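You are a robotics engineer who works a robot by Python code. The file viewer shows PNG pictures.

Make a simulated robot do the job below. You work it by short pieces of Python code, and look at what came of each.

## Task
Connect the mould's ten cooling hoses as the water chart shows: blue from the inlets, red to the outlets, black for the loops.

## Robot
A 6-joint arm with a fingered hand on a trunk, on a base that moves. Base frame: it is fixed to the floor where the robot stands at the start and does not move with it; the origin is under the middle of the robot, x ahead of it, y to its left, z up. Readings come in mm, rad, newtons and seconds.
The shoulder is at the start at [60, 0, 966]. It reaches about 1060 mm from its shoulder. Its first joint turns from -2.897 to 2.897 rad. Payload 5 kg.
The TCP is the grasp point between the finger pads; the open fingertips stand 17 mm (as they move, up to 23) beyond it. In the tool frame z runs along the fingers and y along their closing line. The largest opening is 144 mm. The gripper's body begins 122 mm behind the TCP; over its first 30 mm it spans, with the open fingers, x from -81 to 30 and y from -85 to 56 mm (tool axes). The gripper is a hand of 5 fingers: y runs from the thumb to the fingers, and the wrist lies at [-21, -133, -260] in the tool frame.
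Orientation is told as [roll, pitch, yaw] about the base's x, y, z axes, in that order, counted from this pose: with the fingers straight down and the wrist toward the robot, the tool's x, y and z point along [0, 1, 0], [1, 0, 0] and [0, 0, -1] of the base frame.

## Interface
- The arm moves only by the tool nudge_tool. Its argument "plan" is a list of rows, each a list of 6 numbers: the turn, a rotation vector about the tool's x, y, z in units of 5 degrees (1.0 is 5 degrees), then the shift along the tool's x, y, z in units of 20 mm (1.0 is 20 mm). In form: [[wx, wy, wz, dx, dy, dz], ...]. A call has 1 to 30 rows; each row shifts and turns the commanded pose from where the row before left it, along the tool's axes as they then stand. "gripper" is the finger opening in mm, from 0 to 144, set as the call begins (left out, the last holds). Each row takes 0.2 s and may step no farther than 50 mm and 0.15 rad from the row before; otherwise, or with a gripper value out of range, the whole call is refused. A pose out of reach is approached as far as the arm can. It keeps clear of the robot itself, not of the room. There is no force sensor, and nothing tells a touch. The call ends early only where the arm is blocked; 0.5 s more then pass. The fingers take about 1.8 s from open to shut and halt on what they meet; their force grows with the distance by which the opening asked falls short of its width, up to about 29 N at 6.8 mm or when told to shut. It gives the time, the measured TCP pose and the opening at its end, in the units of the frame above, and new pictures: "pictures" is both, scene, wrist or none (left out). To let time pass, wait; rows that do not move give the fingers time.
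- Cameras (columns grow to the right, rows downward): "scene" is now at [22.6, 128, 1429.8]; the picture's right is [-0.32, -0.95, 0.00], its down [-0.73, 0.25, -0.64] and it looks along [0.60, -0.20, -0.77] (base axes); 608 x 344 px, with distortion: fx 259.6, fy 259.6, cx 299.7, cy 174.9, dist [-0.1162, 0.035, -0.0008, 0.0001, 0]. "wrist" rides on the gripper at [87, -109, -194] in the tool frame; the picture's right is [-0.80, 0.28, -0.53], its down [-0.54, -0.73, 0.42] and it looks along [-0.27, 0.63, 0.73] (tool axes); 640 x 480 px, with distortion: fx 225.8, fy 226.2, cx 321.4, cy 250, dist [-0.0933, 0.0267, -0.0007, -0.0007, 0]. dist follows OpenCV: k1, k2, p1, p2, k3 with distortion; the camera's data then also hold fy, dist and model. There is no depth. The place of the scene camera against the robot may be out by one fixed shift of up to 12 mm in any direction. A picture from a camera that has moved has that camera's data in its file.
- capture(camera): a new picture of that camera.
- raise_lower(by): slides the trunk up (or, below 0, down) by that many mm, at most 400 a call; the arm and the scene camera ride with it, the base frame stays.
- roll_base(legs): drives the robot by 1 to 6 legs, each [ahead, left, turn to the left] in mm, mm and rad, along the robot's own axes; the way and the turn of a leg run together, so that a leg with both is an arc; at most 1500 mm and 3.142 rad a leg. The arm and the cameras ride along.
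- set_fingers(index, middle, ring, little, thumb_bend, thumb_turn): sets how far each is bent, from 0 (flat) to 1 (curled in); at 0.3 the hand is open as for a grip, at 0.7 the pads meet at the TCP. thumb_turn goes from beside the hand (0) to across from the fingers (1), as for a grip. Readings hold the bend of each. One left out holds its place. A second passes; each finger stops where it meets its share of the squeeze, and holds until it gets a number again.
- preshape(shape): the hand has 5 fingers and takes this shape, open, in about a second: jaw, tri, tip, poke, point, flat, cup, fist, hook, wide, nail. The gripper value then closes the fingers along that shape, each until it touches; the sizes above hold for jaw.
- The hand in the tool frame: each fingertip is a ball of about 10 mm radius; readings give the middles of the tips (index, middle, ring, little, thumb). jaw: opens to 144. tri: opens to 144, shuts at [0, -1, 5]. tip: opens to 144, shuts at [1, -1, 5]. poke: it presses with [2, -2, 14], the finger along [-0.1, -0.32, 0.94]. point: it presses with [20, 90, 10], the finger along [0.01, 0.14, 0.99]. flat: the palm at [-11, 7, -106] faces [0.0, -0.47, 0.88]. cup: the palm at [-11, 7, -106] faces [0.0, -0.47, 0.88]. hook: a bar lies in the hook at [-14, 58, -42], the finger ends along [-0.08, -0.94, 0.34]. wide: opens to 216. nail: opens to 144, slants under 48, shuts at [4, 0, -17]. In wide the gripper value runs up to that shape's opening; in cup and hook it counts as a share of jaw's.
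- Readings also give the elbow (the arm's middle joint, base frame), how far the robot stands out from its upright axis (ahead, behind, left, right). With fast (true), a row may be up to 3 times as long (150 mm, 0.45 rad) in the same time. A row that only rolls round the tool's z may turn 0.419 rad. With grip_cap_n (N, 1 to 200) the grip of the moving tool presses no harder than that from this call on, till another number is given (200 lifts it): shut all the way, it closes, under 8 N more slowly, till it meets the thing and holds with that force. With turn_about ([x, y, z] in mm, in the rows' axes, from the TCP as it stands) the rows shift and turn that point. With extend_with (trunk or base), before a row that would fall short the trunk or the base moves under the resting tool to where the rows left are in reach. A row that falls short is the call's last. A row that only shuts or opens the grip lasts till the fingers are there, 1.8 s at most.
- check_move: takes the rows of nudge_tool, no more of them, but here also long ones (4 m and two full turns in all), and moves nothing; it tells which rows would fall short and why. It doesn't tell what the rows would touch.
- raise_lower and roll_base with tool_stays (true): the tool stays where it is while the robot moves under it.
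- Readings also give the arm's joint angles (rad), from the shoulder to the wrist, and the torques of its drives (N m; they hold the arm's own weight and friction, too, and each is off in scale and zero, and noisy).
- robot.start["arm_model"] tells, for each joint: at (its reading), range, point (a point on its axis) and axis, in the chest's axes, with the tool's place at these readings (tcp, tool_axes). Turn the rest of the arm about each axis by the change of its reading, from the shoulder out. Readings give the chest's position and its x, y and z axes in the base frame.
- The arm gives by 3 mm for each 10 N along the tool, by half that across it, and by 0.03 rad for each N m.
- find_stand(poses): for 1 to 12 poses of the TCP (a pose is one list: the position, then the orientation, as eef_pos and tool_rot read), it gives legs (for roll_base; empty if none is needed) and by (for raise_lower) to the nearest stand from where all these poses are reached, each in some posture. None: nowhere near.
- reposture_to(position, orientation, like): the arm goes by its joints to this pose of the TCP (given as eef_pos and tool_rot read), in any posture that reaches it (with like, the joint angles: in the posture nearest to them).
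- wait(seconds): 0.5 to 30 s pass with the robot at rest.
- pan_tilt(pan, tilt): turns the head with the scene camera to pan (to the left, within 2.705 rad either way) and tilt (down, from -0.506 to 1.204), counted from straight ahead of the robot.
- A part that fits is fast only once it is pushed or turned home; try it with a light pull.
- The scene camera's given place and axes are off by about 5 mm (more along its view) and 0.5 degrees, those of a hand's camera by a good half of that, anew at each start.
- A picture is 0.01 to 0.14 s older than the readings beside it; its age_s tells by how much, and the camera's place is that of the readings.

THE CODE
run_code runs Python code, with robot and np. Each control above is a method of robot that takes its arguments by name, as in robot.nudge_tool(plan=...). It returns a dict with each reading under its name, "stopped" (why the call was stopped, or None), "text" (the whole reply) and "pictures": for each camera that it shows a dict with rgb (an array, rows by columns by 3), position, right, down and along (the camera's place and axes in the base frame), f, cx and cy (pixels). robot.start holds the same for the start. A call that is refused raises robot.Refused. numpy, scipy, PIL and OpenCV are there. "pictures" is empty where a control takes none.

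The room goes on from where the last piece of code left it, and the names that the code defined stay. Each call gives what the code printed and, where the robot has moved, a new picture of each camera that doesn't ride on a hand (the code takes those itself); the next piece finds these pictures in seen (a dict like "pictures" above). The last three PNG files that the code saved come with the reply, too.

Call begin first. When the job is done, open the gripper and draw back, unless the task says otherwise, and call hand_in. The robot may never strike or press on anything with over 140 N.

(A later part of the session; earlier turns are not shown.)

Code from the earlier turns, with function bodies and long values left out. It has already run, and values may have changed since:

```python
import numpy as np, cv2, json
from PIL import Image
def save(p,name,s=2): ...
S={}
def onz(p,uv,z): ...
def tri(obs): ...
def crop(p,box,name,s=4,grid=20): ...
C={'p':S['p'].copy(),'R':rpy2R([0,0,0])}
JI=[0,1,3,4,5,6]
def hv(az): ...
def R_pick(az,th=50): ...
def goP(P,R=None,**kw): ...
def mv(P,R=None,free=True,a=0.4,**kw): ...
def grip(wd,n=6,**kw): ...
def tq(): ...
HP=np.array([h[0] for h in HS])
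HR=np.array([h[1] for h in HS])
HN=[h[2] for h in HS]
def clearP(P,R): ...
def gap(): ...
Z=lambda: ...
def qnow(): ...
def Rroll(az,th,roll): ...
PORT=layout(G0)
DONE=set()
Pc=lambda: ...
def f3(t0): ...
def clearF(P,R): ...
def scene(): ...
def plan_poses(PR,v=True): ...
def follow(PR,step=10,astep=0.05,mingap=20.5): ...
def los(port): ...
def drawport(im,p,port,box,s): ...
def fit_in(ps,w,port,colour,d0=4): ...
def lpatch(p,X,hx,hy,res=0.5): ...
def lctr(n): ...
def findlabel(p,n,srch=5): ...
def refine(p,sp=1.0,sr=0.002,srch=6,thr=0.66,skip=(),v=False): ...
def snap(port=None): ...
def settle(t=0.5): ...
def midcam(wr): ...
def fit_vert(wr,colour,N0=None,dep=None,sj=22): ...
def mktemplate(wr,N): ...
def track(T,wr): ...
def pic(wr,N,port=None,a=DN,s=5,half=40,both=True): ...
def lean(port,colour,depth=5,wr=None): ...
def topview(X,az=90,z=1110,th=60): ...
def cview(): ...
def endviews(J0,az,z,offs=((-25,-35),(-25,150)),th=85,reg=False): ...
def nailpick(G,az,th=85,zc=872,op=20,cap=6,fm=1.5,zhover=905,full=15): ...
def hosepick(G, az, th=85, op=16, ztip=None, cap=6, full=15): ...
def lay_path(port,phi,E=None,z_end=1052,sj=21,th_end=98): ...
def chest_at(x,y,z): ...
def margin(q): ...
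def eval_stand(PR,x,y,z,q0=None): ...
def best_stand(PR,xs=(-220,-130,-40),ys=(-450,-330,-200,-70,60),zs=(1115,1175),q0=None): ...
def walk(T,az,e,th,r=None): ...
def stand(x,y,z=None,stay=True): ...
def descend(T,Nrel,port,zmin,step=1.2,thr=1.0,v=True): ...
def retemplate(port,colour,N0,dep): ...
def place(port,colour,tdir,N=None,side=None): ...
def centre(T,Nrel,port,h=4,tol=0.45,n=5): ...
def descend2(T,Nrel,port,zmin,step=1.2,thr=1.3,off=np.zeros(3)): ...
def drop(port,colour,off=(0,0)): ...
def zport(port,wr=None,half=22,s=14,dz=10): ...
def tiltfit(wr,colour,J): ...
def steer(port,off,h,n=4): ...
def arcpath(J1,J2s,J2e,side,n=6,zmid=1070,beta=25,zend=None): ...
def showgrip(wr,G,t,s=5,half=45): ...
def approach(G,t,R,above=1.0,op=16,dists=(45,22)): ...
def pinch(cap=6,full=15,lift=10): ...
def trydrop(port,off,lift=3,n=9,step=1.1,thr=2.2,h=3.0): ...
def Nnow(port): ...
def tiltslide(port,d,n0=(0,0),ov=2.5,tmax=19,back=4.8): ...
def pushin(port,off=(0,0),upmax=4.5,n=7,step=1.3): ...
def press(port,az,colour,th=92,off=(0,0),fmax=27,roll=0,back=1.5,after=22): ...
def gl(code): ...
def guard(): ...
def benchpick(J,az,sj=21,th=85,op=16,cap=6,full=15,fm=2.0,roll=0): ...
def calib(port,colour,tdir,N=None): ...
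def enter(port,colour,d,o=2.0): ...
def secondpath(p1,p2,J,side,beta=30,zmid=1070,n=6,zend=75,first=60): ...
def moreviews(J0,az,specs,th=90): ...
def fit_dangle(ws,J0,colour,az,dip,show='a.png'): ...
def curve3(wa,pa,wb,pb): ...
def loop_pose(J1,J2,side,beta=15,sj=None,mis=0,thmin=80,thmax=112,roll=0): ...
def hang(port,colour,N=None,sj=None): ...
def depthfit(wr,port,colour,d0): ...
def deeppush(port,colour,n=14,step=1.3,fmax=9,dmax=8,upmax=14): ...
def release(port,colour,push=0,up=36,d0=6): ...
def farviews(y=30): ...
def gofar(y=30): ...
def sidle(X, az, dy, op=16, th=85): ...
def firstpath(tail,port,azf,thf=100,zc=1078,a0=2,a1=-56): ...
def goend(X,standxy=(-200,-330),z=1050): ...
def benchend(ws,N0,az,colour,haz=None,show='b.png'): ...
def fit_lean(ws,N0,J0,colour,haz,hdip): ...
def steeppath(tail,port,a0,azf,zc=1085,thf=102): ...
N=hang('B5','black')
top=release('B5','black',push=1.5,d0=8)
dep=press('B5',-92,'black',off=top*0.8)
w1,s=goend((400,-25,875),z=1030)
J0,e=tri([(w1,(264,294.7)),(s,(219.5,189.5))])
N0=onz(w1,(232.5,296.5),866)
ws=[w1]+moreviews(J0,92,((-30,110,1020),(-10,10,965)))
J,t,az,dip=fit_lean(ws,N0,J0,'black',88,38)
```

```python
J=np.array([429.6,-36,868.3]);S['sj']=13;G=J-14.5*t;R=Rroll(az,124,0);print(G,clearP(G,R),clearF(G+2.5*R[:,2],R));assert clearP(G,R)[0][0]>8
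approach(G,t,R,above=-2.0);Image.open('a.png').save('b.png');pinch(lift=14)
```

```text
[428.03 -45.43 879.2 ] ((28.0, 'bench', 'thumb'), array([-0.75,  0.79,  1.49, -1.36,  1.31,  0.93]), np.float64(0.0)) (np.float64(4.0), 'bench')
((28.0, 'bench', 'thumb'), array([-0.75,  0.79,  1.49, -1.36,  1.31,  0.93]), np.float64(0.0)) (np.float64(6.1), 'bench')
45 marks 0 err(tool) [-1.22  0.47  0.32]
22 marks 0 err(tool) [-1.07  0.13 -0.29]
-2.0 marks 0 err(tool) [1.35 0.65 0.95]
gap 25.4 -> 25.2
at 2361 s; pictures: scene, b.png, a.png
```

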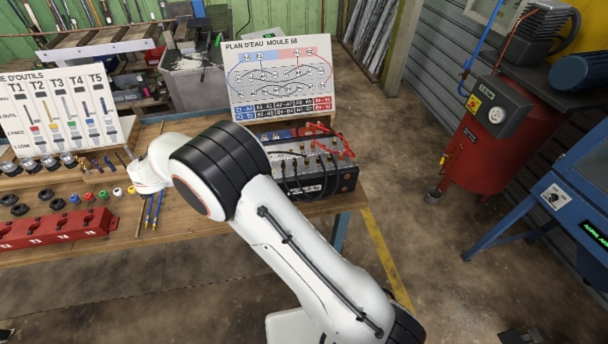

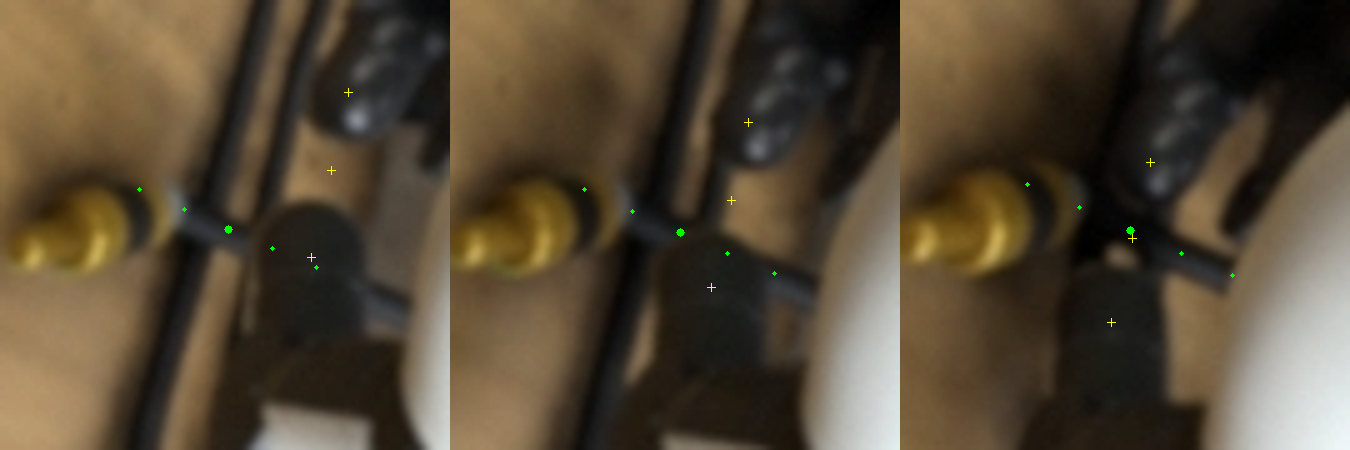

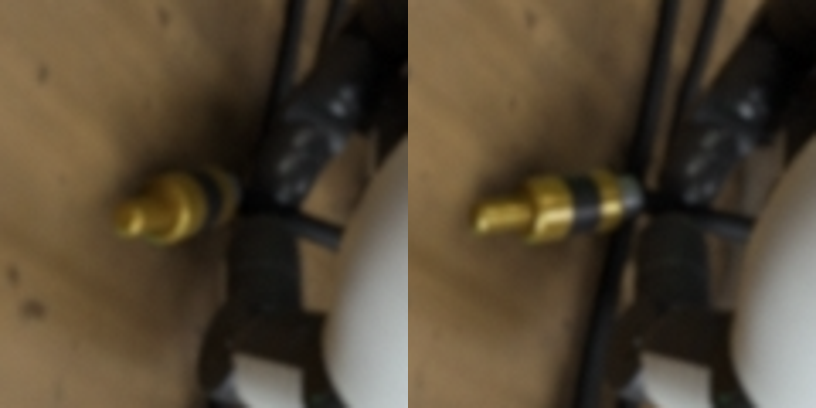

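```python
L=secondpath('B5','B2',J+[0,8,0],1,beta=28,zmid=1070,first=70)
for l in L:print(np.round(l[0]),'%.0f %.0f'%l[2:])
follow([l[:2] for l in L[:-1]]+[(L[-1][0],R_pick(-14,108))],astep=0.04);settle(3.5);N=hang('B2','black');save(snap(),'a.png',1.5)
```

```text
[426. -36. 969.] 67 44
[ 423.  -38. 1060.] 58 20
[ 412.  -68. 1074.] 40 12
[ 404.  -98. 1075.] 31 17
[ 398. -128. 1075.] 23 20
[ 393. -159. 1076.] 16 23
[ 389. -190. 1077.] 11 26
[ 387. -220. 1054.] -1 30
marks 14 nose [ 0.95 -1.64 25.71] e 0.13 swivel-tips [10.53 -2.64 -8.84] tilt [-0.97 -0.23  0.01] cam [144.12  75.06 225.6 ] gap 25.2
at 2382 s; pictures: scene, b.png, a.png
```

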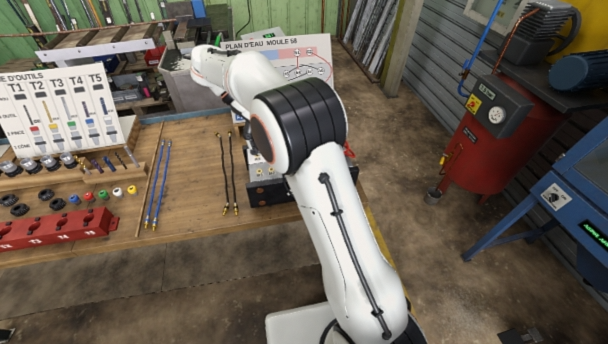

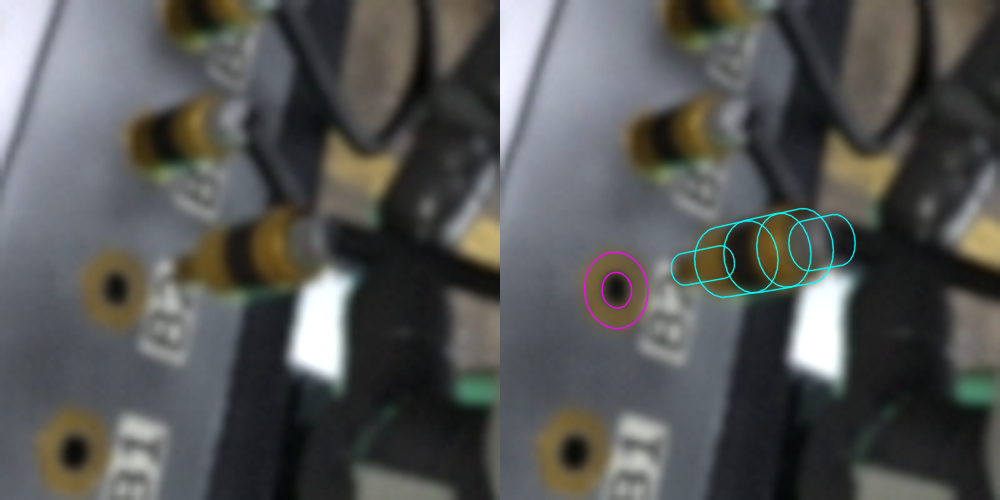

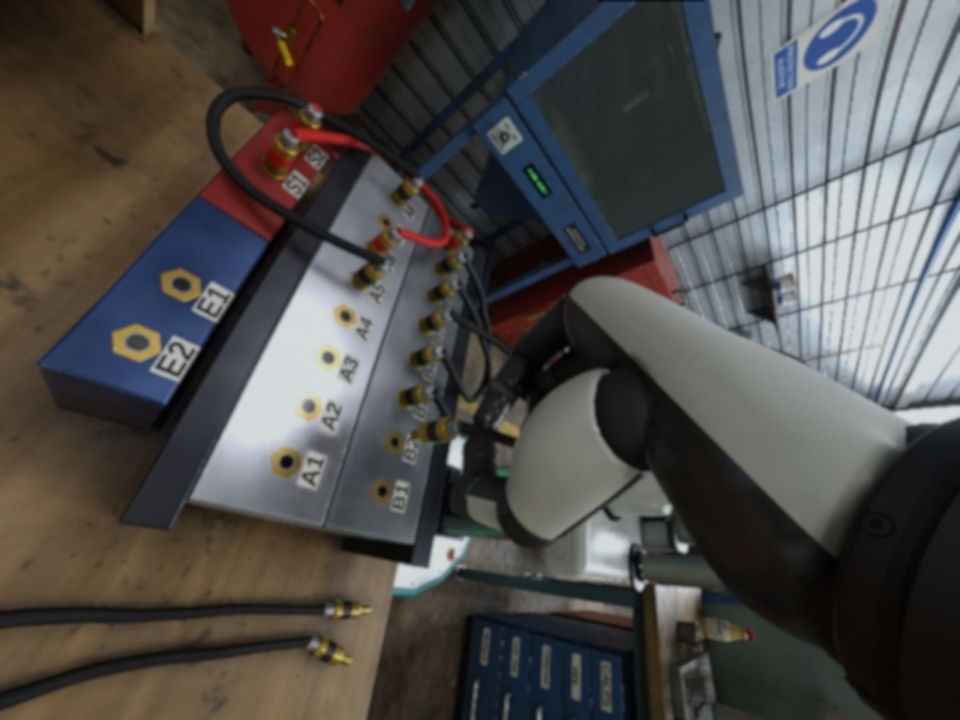

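```python
calib('B2','black',(2,12),N);Image.new('RGB',(8,8)).save('a.png');dep=enter('B2','black',(-0.88,-0.47))
if dep>2.0:
    Image.open('a.png').save('c.png');d_=deeppush('B2','black',n=14,fmax=9,dmax=8.5,upmax=13)
```

```text
marks 15 at [ 2.8  11.75  9.62] e 0.15 swivel-tips [11.41 -2.88 -7.67] gap 25.2
   8.3:-0.5/0.6 7.3:-0.5/0.6 6.0:0.1/-0.2 4.6:0.1/0.3 3.6:0.1/0.3 2.5:-0.5/-0.1 1.4:-0.4/0.5 0.4:-0.5/0.3 -0.9:-0.4/0.2 -1.7:0.0/0.3 -2.2:0.3/0.6 -2.1:0.5/0.6 -3.1:1.5/0.5
touch at -1.5
steer [ 3.84 11.77  2.9 ] 0
steer [-1.83 -0.54  3.01] 3
   1.9:-1.2/1.5 2.0:-1.1/1.4 0.3:-0.8/1.2 -1.1:-0.9/1.1 -2.1:-0.9/0.7 -3.4:-0.5/0.9 -3.8:-0.3/0.7 -4.8:0.0/0.8 -5.6:0.4/0.8 -6.5:1.0/0.9 -7.0:1.6/1.1
B2 first depth 4.9 xy [-1.61  0.17]
N [-0.92  0.55 -8.64] depth 6.8 ac 1.4 e 0.17 tips [-13.58   3.07  45.26] F [0.  0.  0.3] gap 24.9
N [ -0.61  -0.04 -10.26] depth 7.0 ac 0.2 e 0.18 tips [-13.3    2.49  43.67] F [-0. -0. -0.] gap 24.9
N [ -0.15   0.29 -11.68] depth 7.8 ac 0.0 e 0.17 tips [-12.83   2.89  42.21] F [-0.1 -0.1  0.6] gap 24.9
N [ -1.09  -0.16 -12.64] depth 7.2 ac -0.2 e 0.19 tips [-13.69   2.58  41.08] F [0.3 0.3 0.8] gap 24.9
N [ -0.68  -0.55 -13.78] depth 7.5 ac -1.0 e 0.17 tips [-13.25   2.25  39.89] F [1.2 0.6 1.2] gap 24.9
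N [ -0.08   0.18 -15.43] depth 8.2 ac -0.8 e 0.19 tips [-12.77   2.8   38.46] F [-0.1 -0.5  1.4] gap 24.9
N [  0.72   0.17 -17.86] depth 8.0 ac -1.7 e 0.19 tips [-12.19   2.81  36.25] F [ 0.9  0.1 -0.6] gap 24.9
N [  0.72  -0.42 -18.8 ] depth 7.5 ac -1.9 e 0.18 tips [-12.2    2.26  35.29] F [ 0.4  0.4 -0.4] gap 24.9
N [  0.01  -0.3  -20.83] depth 6.3 ac -1.9 e 0.17 tips [-13.05   2.12  33.55] F [ 0.7  0.1 -2.4] gap 24.9
at 2421 s; pictures: scene, b.png, c.png, a.png
```

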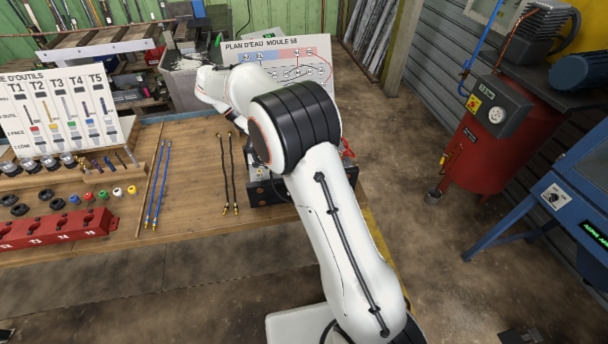

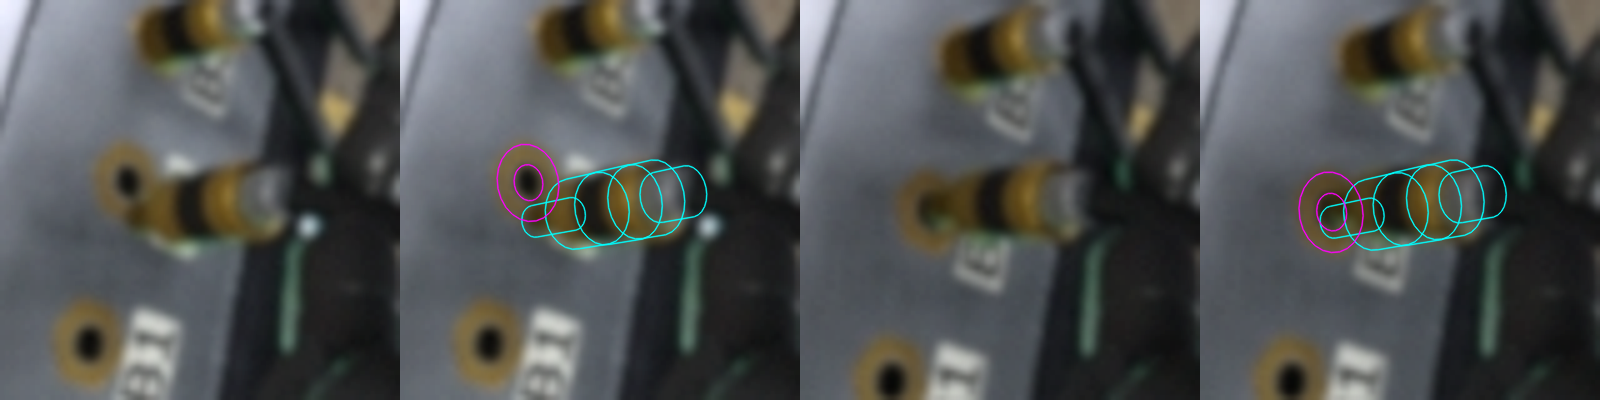

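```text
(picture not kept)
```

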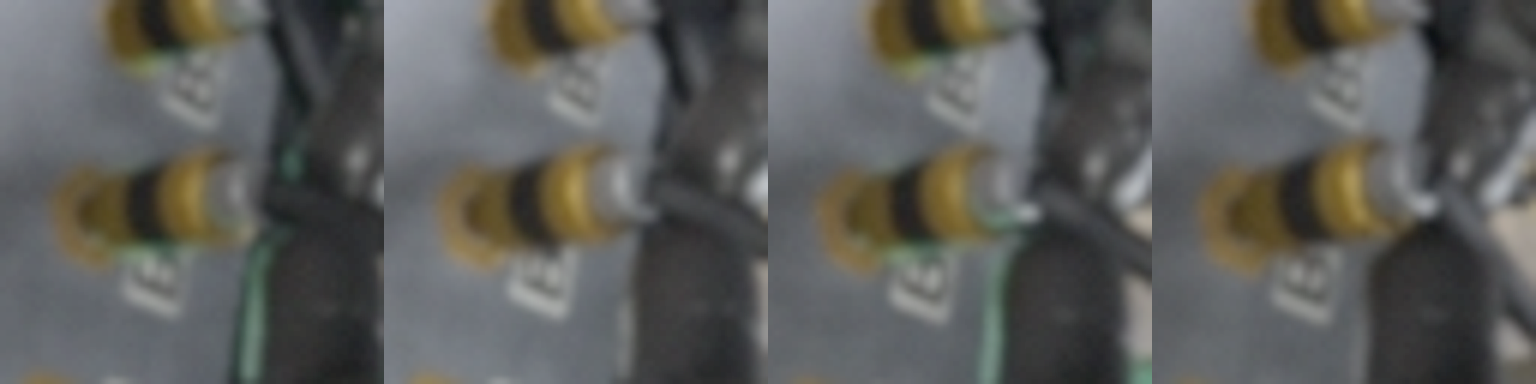

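```python
settle();t0=tq();ims=[]
for dd in ([1.3,-0.3,0],[1.3,-0.3,0],[0.7,0,-0.8],[0,0,-1.0]):
    goP(Pc()+dd,quiet=True);F=f3(t0);N,wr=Nnow('B2');print(N,np.round(depthfit(wr,'B2','black',7),1),midcam(wr)[0]-PORT['B2'],np.round(F,1),'%.1f'%gap());ims.append(zport('B2',wr,half=32,s=6,dz=26)[0])
    if np.abs(F).max()>6:break
Image.fromarray(np.hstack(ims)).save('a.png')
```

```text
[  1.    -0.46 -20.47] [ 6.6 -2.5  0.2] [-12.26   2.12  34.04] [-0.5 -0.3 -1.1] 24.9
[  1.59  -0.68 -20.65] [ 6.9 -2.7  0.2] [-11.62   2.18  33.66] [-1.2 -0.5 -1.1] 24.9
[  2.17  -1.38 -20.82] [ 7.1 -3.7  0.2] [-11.06   1.57  33.47] [-2.1  0.3 -0.2] 24.9
[  2.92  -1.03 -21.99] [ 6.6 -3.8  0.2] [-10.91   1.84  32.56] [-2.4  0.1 -0.4] 24.7
at 2423 s; pictures: scene, a.png
```

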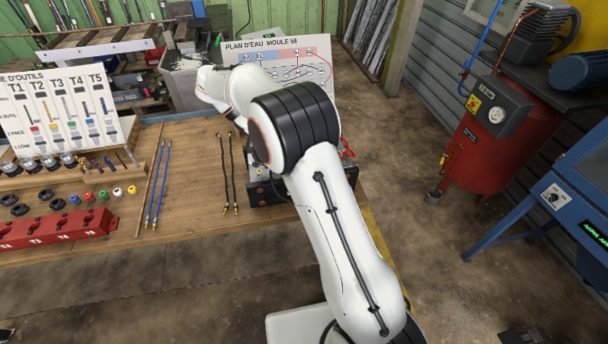

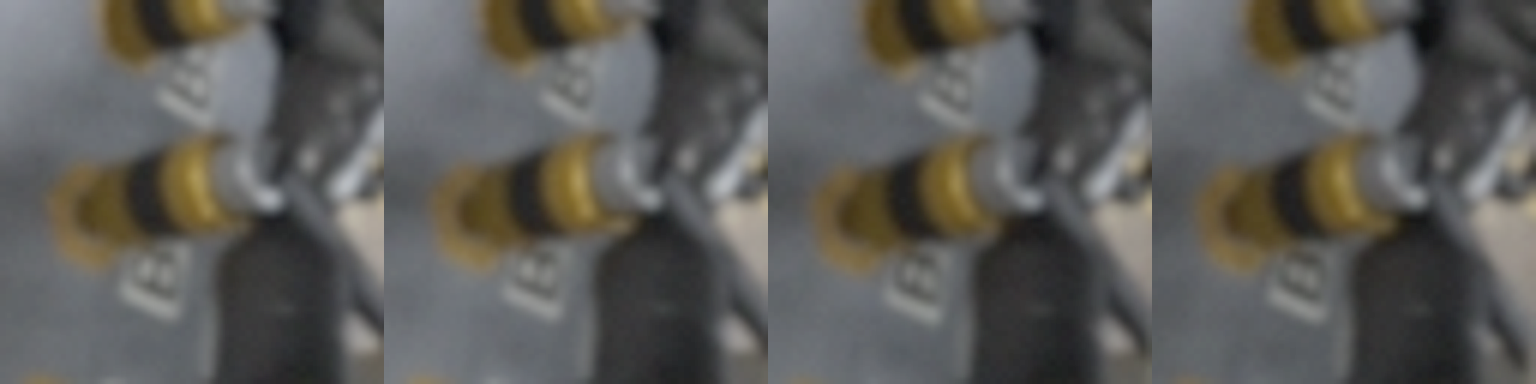

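```python
ims=[]
for dd in ([-0.5,0.8,-1.0],[-0.3,0.6,-1.2],[0,0.3,-1.2],[0,0,-1.2],[0,0,-1.2],[0,0,-1.2]):
    goP(Pc()+dd,quiet=True);F=f3(t0);N,wr=Nnow('B2');df=depthfit(wr,'B2','black',7);print(np.round(df,1),midcam(wr)[0]-PORT['B2'],np.round(F,1),'%.1f'%gap());ims.append(zport('B2',wr,half=32,s=6,dz=26)[0])
    if np.abs(F).max()>7 or df[0]>9 or gap()<21:break
Image.fromarray(np.hstack(ims[-4:])).save('a.png')
```

```text
[ 7.1 -3.4  0.2] [-10.76   2.58  32.13] [-2.3 -1.7  0.5] 24.7
[ 6.3 -3.2  0.2] [-11.05   2.32  31.12] [-0.1 -1.5  1.6] 24.7
[ 6.3 -2.8  0.2] [-10.87   2.85  30.89] [-0.3 -2.4  3.2] 24.7
[ 6.3 -3.5  0.2] [-10.77   2.5   30.46] [-1.1 -1.8  2. ] 24.5
[ 6.5 -3.7  0.2] [-10.39   2.31  29.61] [-1.5 -1.2  4.5] 24.5
[ 6.3 -3.8  0.2] [-10.63   2.1   29.19] [-0.2 -1.5  5.2] 24.5
at 2426 s; pictures: scene, a.png
```

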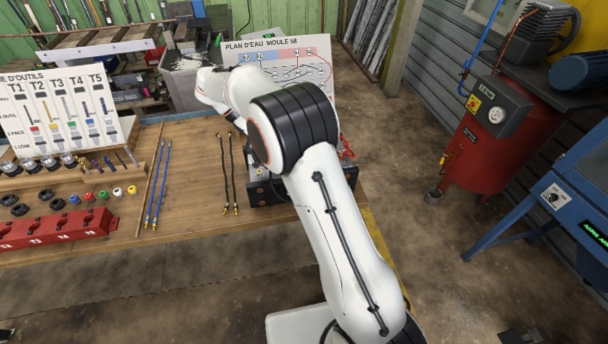

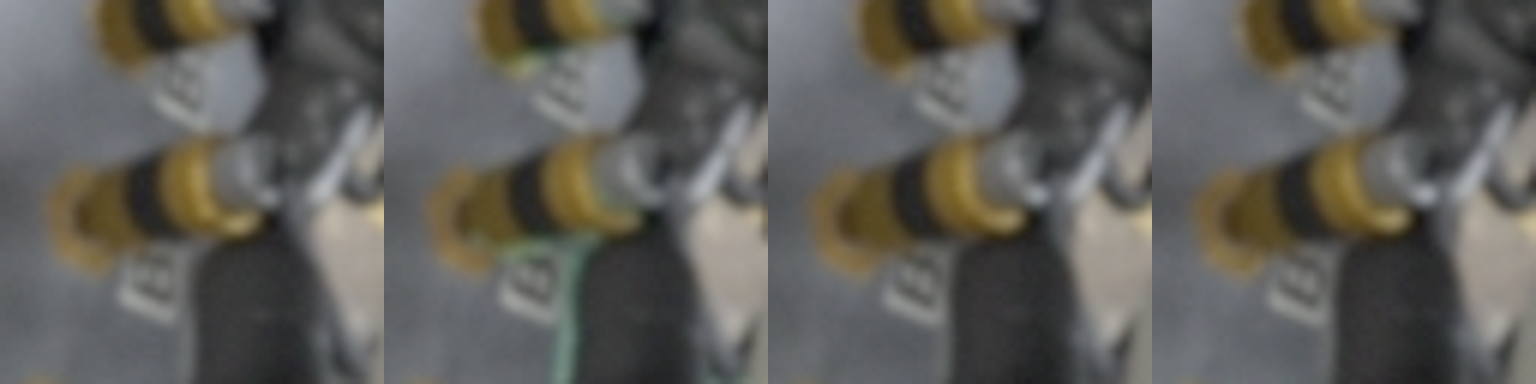

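```python
ims=[]
for wd in (8,14,24):
    grip(wd,n=5);settle();wr=snap('B2');print(wd,np.round(depthfit(wr,'B2','black',6),1),np.round(f3(t0),1),'%.1f'%gap());ims.append(zport('B2',wr,half=40,s=6,dz=26)[0])
Image.fromarray(np.hstack(ims)).save('a.png')
```

```text
8 [7.  1.9 0.2] [0.5 0.6 4.6] 30.7
14 [6.7 5.3 0.2] [1.5 2.7 3.3] 36.1
24 [6.4 6.3 0.2] [1.6 2.7 3.6] 46.7
at 2432 s; pictures: scene, a.png
```

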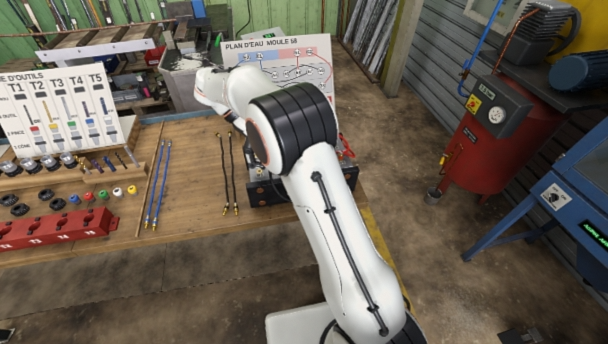

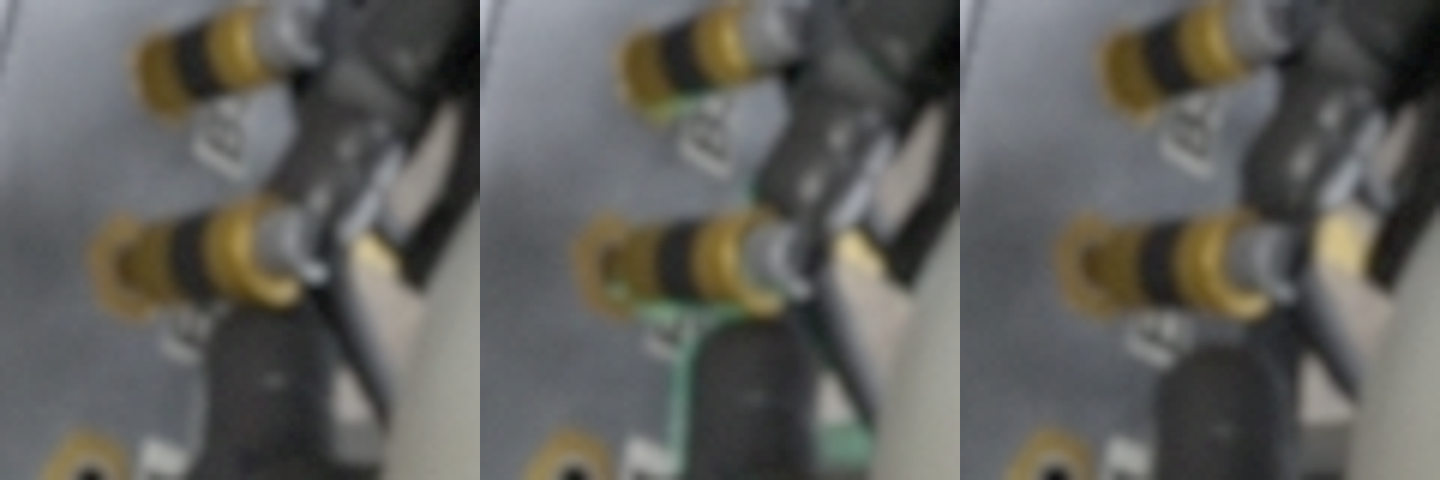

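```python
goP(Pc()+[0,5,3],step=2,quiet=True);grip(32,n=3);goP(Pc()+[0,2,7],step=2,quiet=True);settle();i0=zport('B2',half=40,s=6,dz=26)[0]
z=C['R'][:,2];goP(Pc()-z*14,step=3,quiet=True);goP(Pc()-z*22,step=6,quiet=True);settle();wr=snap('B2');Image.fromarray(np.hstack([i0,zport('B2',wr,half=40,s=6,dz=26)[0]])).save('a.png')
print(depthfit(wr,'B2','black',5));top=lean('B2','black',depth=5,wr=wr)[0]
```

```text
(np.float64(7.077262675674014), np.float64(7.145972632519573), 0.15542685985565186)
lean: top at [-0.96  6.24 42.53] e 0.16
at 2440 s; pictures: scene, a.png
```

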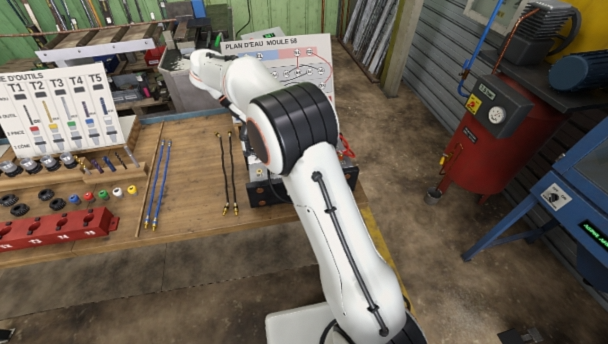

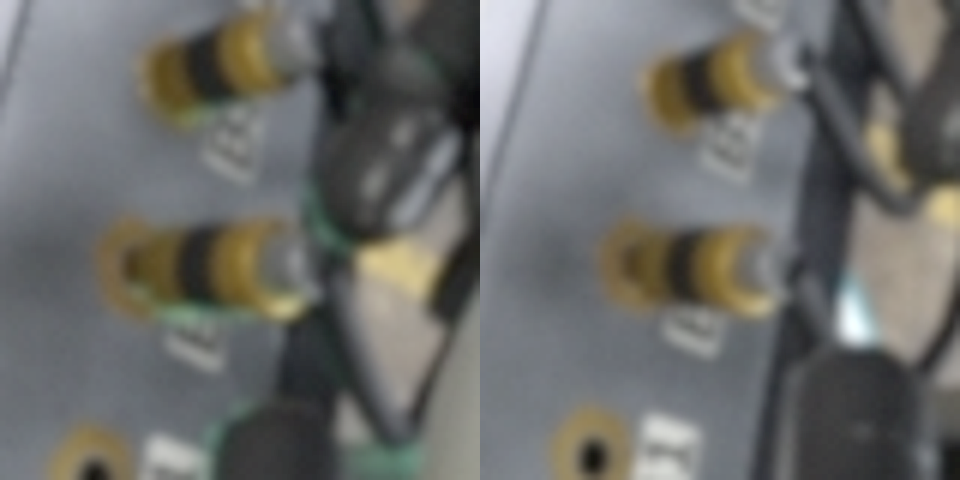

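```python
dep=press('B2',-24,'black',off=top*0.95)
```

```text
B2 press 58.2/2 55.2/1 54.6/3 54.5/4 53.3/7 52.2/5 50.9/7 49.7/9 51.9/10 49.3/14 49.1/16 48.7/19 47.2/23 46.9/23 46.5/28 F [-1.29 -1.39 28.38] xy [-0.16 -0.05] gap 14.4
B2 depth 12.2 e 0.14
at 2458 s; pictures: scene, a.png
```

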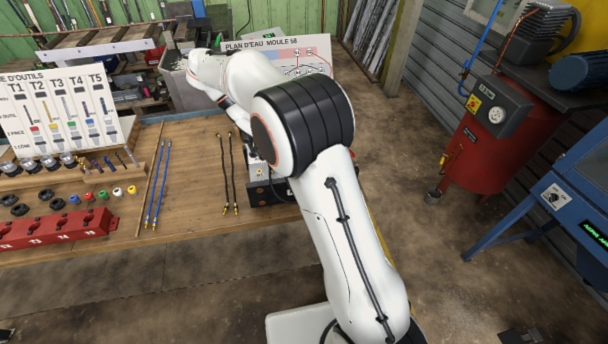

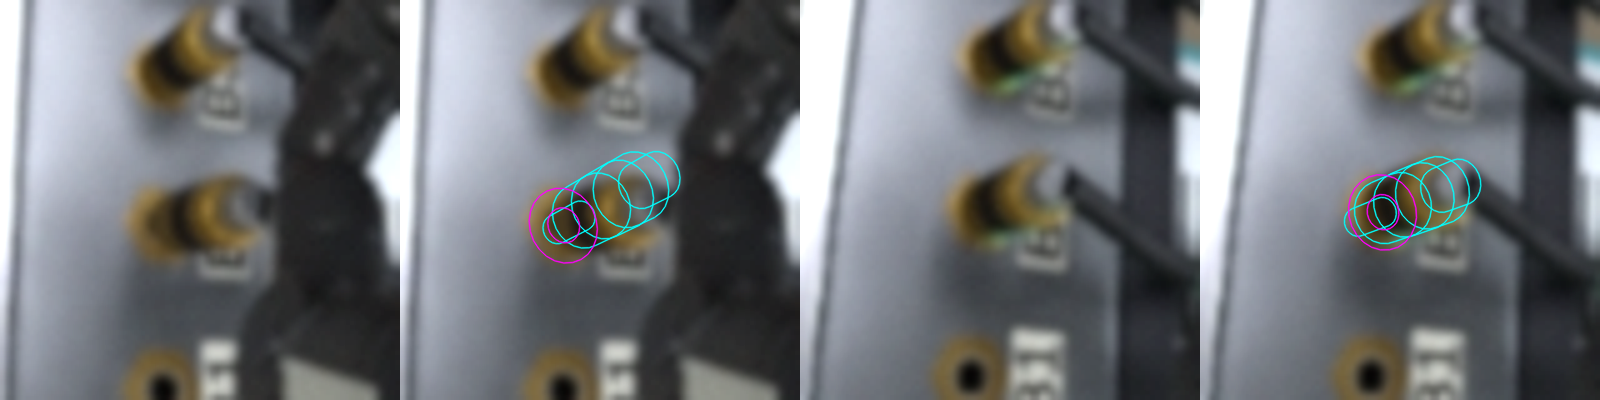

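```python
dep=press('B2',-30,'black',off=(0,0),fmax=38)
```

```text
B2 press 56.9/-0 55.4/-1 53.3/-1 51.2/-1 49.4/-0 48.8/4 49.1/7 48.6/9 49.0/11 48.8/15 47.3/19 42.8/17 42.7/20 42.9/22 42.9/27 42.6/29 44.5/33 44.4/37 43.2/40 F [-2.79 -2.88 39.61] xy [-0.81  0.89] gap 15.5
B2 depth 13.8 e 0.15
at 2478 s; pictures: scene, a.png
```

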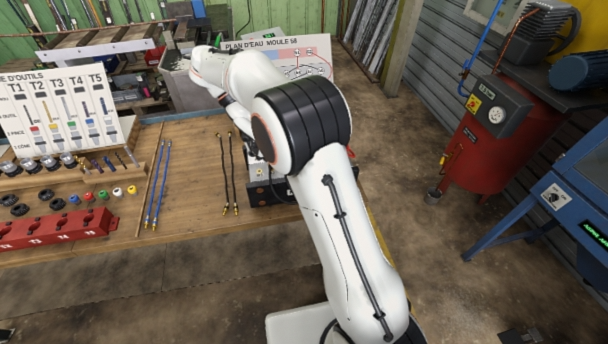

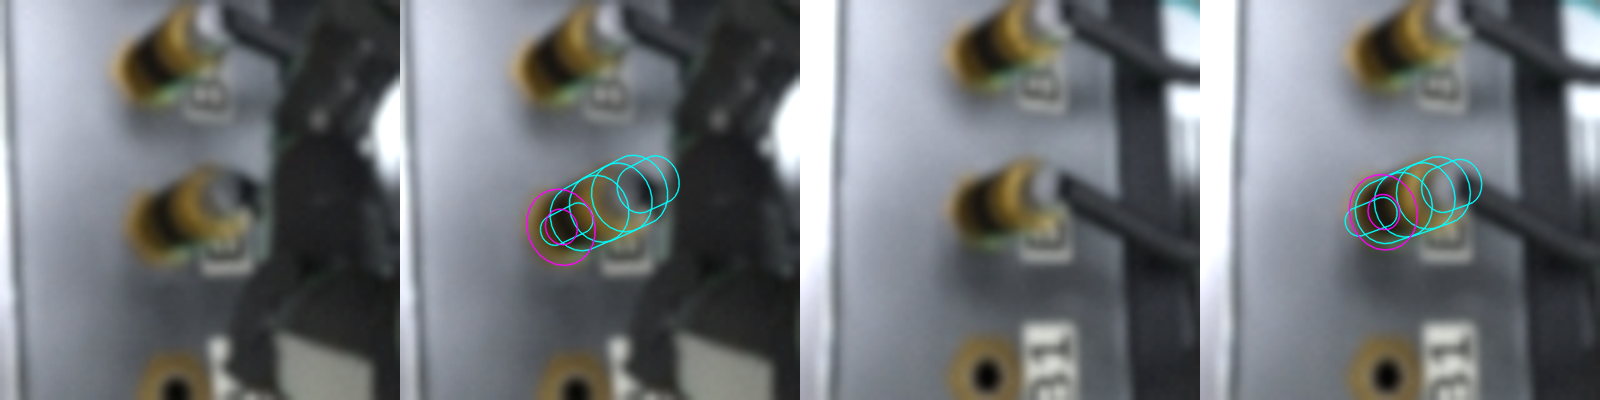

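```python
DONE.add('B2');mv(Pc()+[20,0,70]);ws=gofar(-15);s=scene();crop(s,(260,130,420,270),'b.png',6,10)
```

```text
stand [-122.9, -167.7, -0.001] [-120.0, -168.7, 1111.9] [-0.08  0.09  1.77 -0.98  1.18  1.11]
stand [-36.7, -27.1, -0.003] [-37.3, -29.5, 1111.2] [-0.26  0.23  1.7  -1.12  1.51  1.48]
at 2497 s; pictures: scene, a.png, b.png
```

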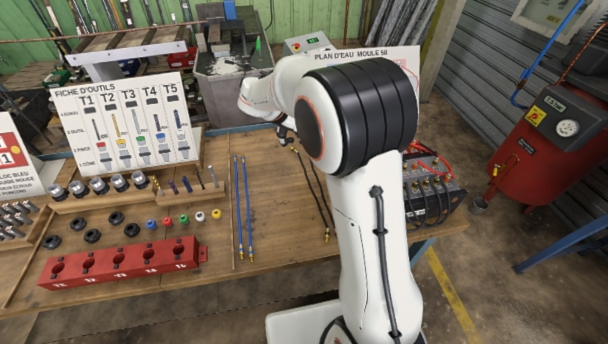

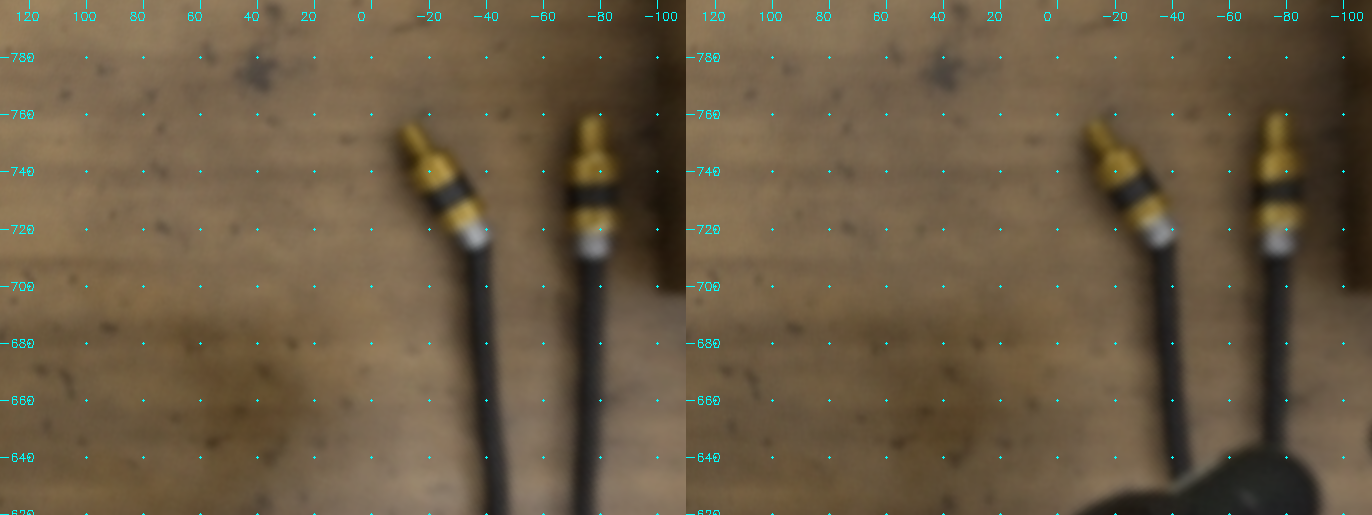

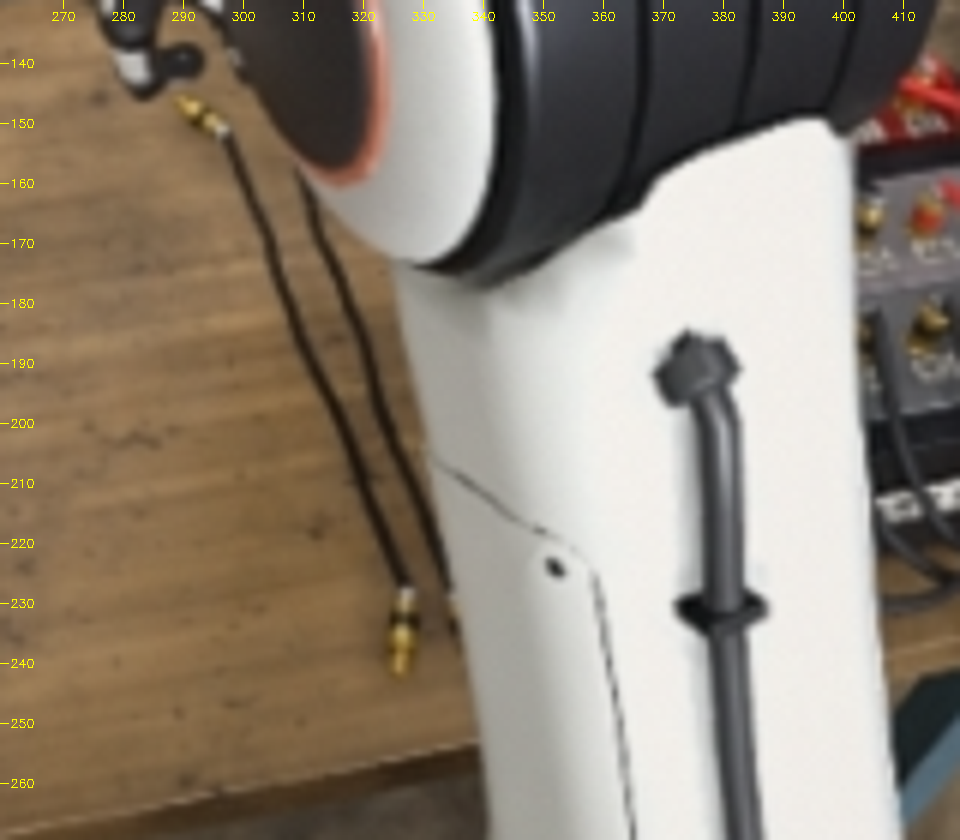

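```python
J,t,az=benchend(ws,(756,-12),31,'black',haz=3);tail=onz(s,(327,227),869.5);print(tail)
for X in ((J-17*t)[:2],(693,-77),(650,-76),(625,-75)):
    for a_,th,ro in ((2,85,0),(-8,85,0),(-8,80,-4),(-15,78,-5)):
        R=Rroll(a_,th,ro);print(np.round(X),a_,th,ro,[clearP(np.r_[X,z_],R)[0] for z_ in (872,930)],clearF(np.r_[X,872],R))
print(list(zip(HN,HP.tolist(),HR.tolist()))[::3])
```

```text
N [755.99 -10.79 869.5 ] az 32.5 e 0.11 J [715.51 -36.59 869.5 ] hose az 1.4 dip 1.8 [-0.15  0.85 -0.41] sc 0.35
[373.04 -60.29 869.5 ]
[698. -36.] 2 85 0 [(7.3, 'wstand', 'palmI'), (12.5, 'wchart', 'idx')] (np.float64(-1.0), 'bench')
[698. -36.] -8 85 0 [(7.9, 'wstand', 'palmI'), (13.0, 'wchart', 'idx')] (np.float64(-1.0), 'bench')
[698. -36.] -8 80 -4 [(13.9, 'wstand', 'palmI'), (17.0, 'wchart', 'idx')] (np.float64(-0.6), 'bench')
[698. -36.] -15 78 -5 [(17.8, 'wstand', 'idx'), (21.4, 'wchart', 'idx')] (np.float64(-1.0), 'bench')
[693 -77] 2 85 0 [(-27.0, 'wstand', 'palmI'), (-8.3, 'wchart', 'idx')] (np.float64(-11.0), 'wstand')
[693 -77] -8 85 0 [(-21.6, 'wstand', 'palmI'), (-1.3, 'wchart', 'idx')] (np.float64(-7.9), 'wstand')
[693 -77] -8 80 -4 [(-16.0, 'wstand', 'palmI'), (3.0, 'wchart', 'idx')] (np.float64(-6.5), 'wstand')
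[693 -77] -15 78 -5 [(-10.1, 'wstand', 'palmI'), (8.9, 'wchart', 'idx')] (np.float64(-1.5), 'wstand')
[650 -76] 2 85 0 [(15.2, 'wstand', 'palmI'), (27.9, 'wstand', 'idx')] (np.float64(-1.0), 'bench')
[650 -76] -8 85 0 [(21.4, 'wstand', 'palmI'), (35.4, 'wstand', 'idx')] (np.float64(-1.0), 'bench')
[650 -76] -8 80 -4 [(24.4, 'bench', 'thumb'), (39.4, 'wstand', 'idx')] (np.float64(-0.6), 'bench')
[650 -76] -15 78 -5 [(23.1, 'bench', 'thumb'), (45.6, 'wstand', 'idx')] (np.float64(-1.0), 'bench')
[625 -75] 2 85 0 [(15.7, 'plateB', 'palmL'), (26.4, 'plateB', 'curled')] (np.float64(-1.0), 'bench')
[625 -75] -8 85 0 [(21.5, 'plateB', 'palmL'), (32.2, 'plateB', 'curled')] (np.float64(-1.0), 'bench')
[625 -75] -8 80 -4 [(24.4, 'bench', 'thumb'), (32.7, 'plateB', 'palmL')] (np.float64(-0.6), 'bench')
[625 -75] -15 78 -5 [(23.1, 'bench', 'thumb'), (39.9, 'plateB', 'palmL')] (np.float64(-1.0), 'bench')
[('palmI', [8.0, 35.0, -85.0], 27), ('palmI', [-1.75, -48.25, -159.25], 27), ('palmL', [-50.5, 2.0, -121.0], 28), ('palmL', [-40.0, -76.0, -184.0], 28), ('thumb', [8.0, -62.0, -130.0], 24), ('wrist', [-21.0, -125.5, -250.0], 44), ('cam', [88.0, -114.0, -200.0], 22), ('stalk', [10.0, -100.0, -215.0], 10), ('curled', [-60.0, 32.0, -75.0], 13)]
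at 2497 s; pictures: b.png
```

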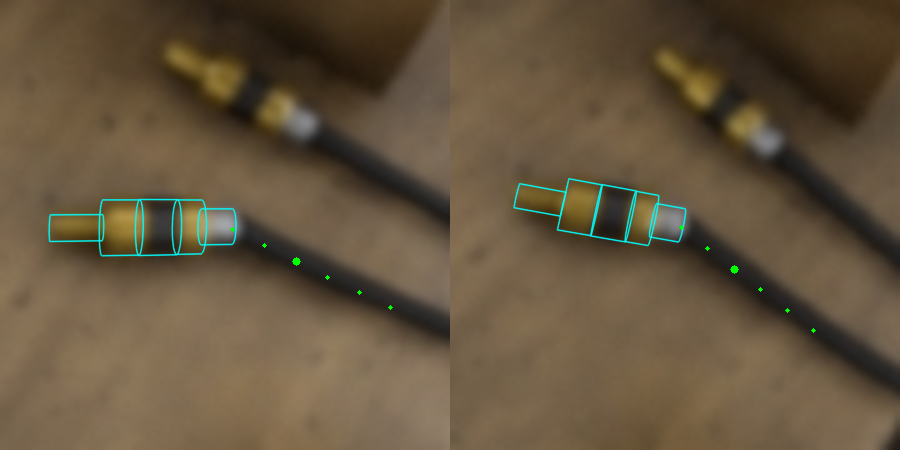

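```python
S['sj']=17;Jp=J-17*t+17*hv(-6)
benchpick(Jp,-6,sj=17,th=81,roll=-4,full=11,op=15)
def steeppath(tail,port,a0,azf,zc=1085,thf=102,mid=(0,-12,0)):
    r=336-S['sj']+3;Pe=PORT[port]-S['sj']*hv(azf);Pe[2]=zc
    PR=[walk(tail,a0+3,9,82,r=r+1),walk(tail,a0+3,24,78,r=r),walk(tail,a0-10,36,74,r=r),walk(tail,-24,41,74,r=r),walk(tail,-45,42,76,r=r),walk(tail,-60,42,82,r=r+3)]
    P0=PR[-1][0];PR+=[((P0+Pe)/2+np.array(mid),R_pick((azf-60)/2,(82+thf)/2)),(Pe,R_pick(azf,thf))];return PR
PR=steeppath(tail,'A7',5,-78,mid=(0,0,0));plan_poses(PR)
```

```text
876:877.5/0.3N 875:875.3/-0.3N 874:874.7/0.3N 873:874.3/1.3N 872:872.4/0.4N 871:872.5/2.1N
z 872.3 gap 23.7 25.8 -> 23.9
[689. -16. 920.] [-0.23  0.66  1.53 -1.12  1.22  1.82] 0.000 0.07 (32.1, 'wchart', 'palmI') (np.float64(39.1), 'wstand')
[ 664.  -19. 1000.] [-0.24  0.46  1.65 -1.13  1.24  1.81] 0.000 0.07 (62.6, 'wchart', 'idx') (np.float64(70.9), 'wstand')
[ 633.  -83. 1059.] [-0.16  0.33  1.7  -1.16  1.37  1.87] 0.000 0.03 (116.0, 'plateB', 'curled') (np.float64(112.4), 'manifold')
[ 595. -159. 1081.] [-0.06  0.33  1.65 -1.19  1.6   1.9 ] 0.000 0.06 (126.8, 'manifold', 'curled') (np.float64(97.2), 'manifold')
[ 542. -229. 1085.] [ 0.08  0.36  1.59 -1.2   1.83  1.92] 0.000 0.06 (130.2, 'manifold', 'thumb') (np.float64(101.1), 'mould')
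[ 494. -269. 1087.] [ 0.22  0.39  1.52 -1.19  2.03  1.84] 0.000 0.07 (132.8, 'manifold', 'thumb') (np.float64(103.0), 'mould')
[ 480. -332. 1086.] [ 0.39  0.54  1.29 -1.25  2.28  1.54] 0.000 0.11 (131.9, 'manifold', 'thumb') (np.float64(102.0), 'mould')
[ 466. -394. 1085.] [ 0.56  0.75  0.95 -1.52  2.74  1.06] 0.000 0.21 (129.7, 'mould', 'thumb') (np.float64(100.9), 'mould')
20 None
at 2513 s; pictures: scene, a.png
```

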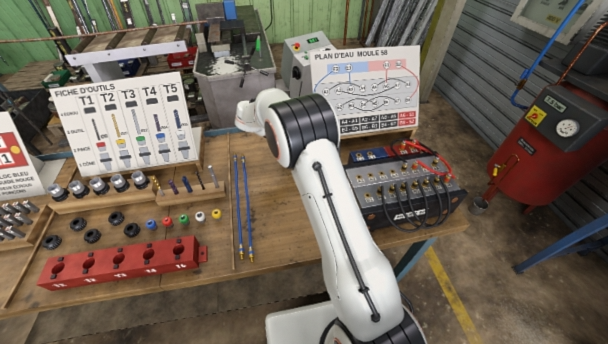

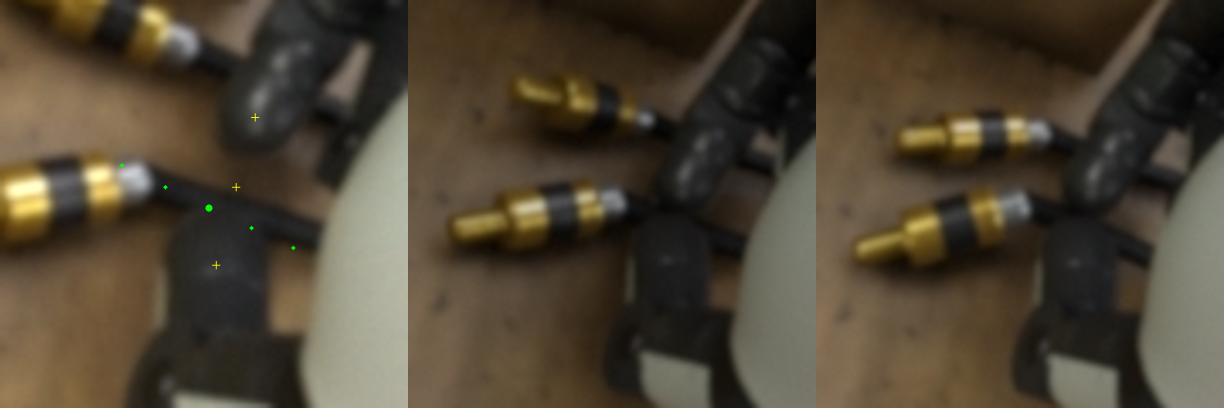

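```python
PR[-1]=(PR[-1][0],R_pick(-78,98))
grip(0,n=3,grip_cap_n=12);follow(PR[:6],step=12,astep=0.06);print(gap());follow(PR[6:],step=10,astep=0.05);mv(Pc()+[0,0,-28],R_pick(-77,103),step=6,astep=0.03);print(qnow()[JI]);settle(3);N=hang('A7','black');save(snap(),'c.png',1.5);s=scene();crop(s,(280,130,420,260),'a.png',6,0)
```

```text
24.15802144216285
[ 0.56  0.76  1.   -1.4   2.6   1.18]
marks 7 nose [ 1.77  0.63 33.57] e 0.18 swivel-tips [  3.88 -17.03  -2.86] tilt [-0.87  0.23  0.01] cam [129.99 -74.49 239.5 ] gap 24.0
at 2536 s; pictures: scene, b.png, c.png, a.png
```

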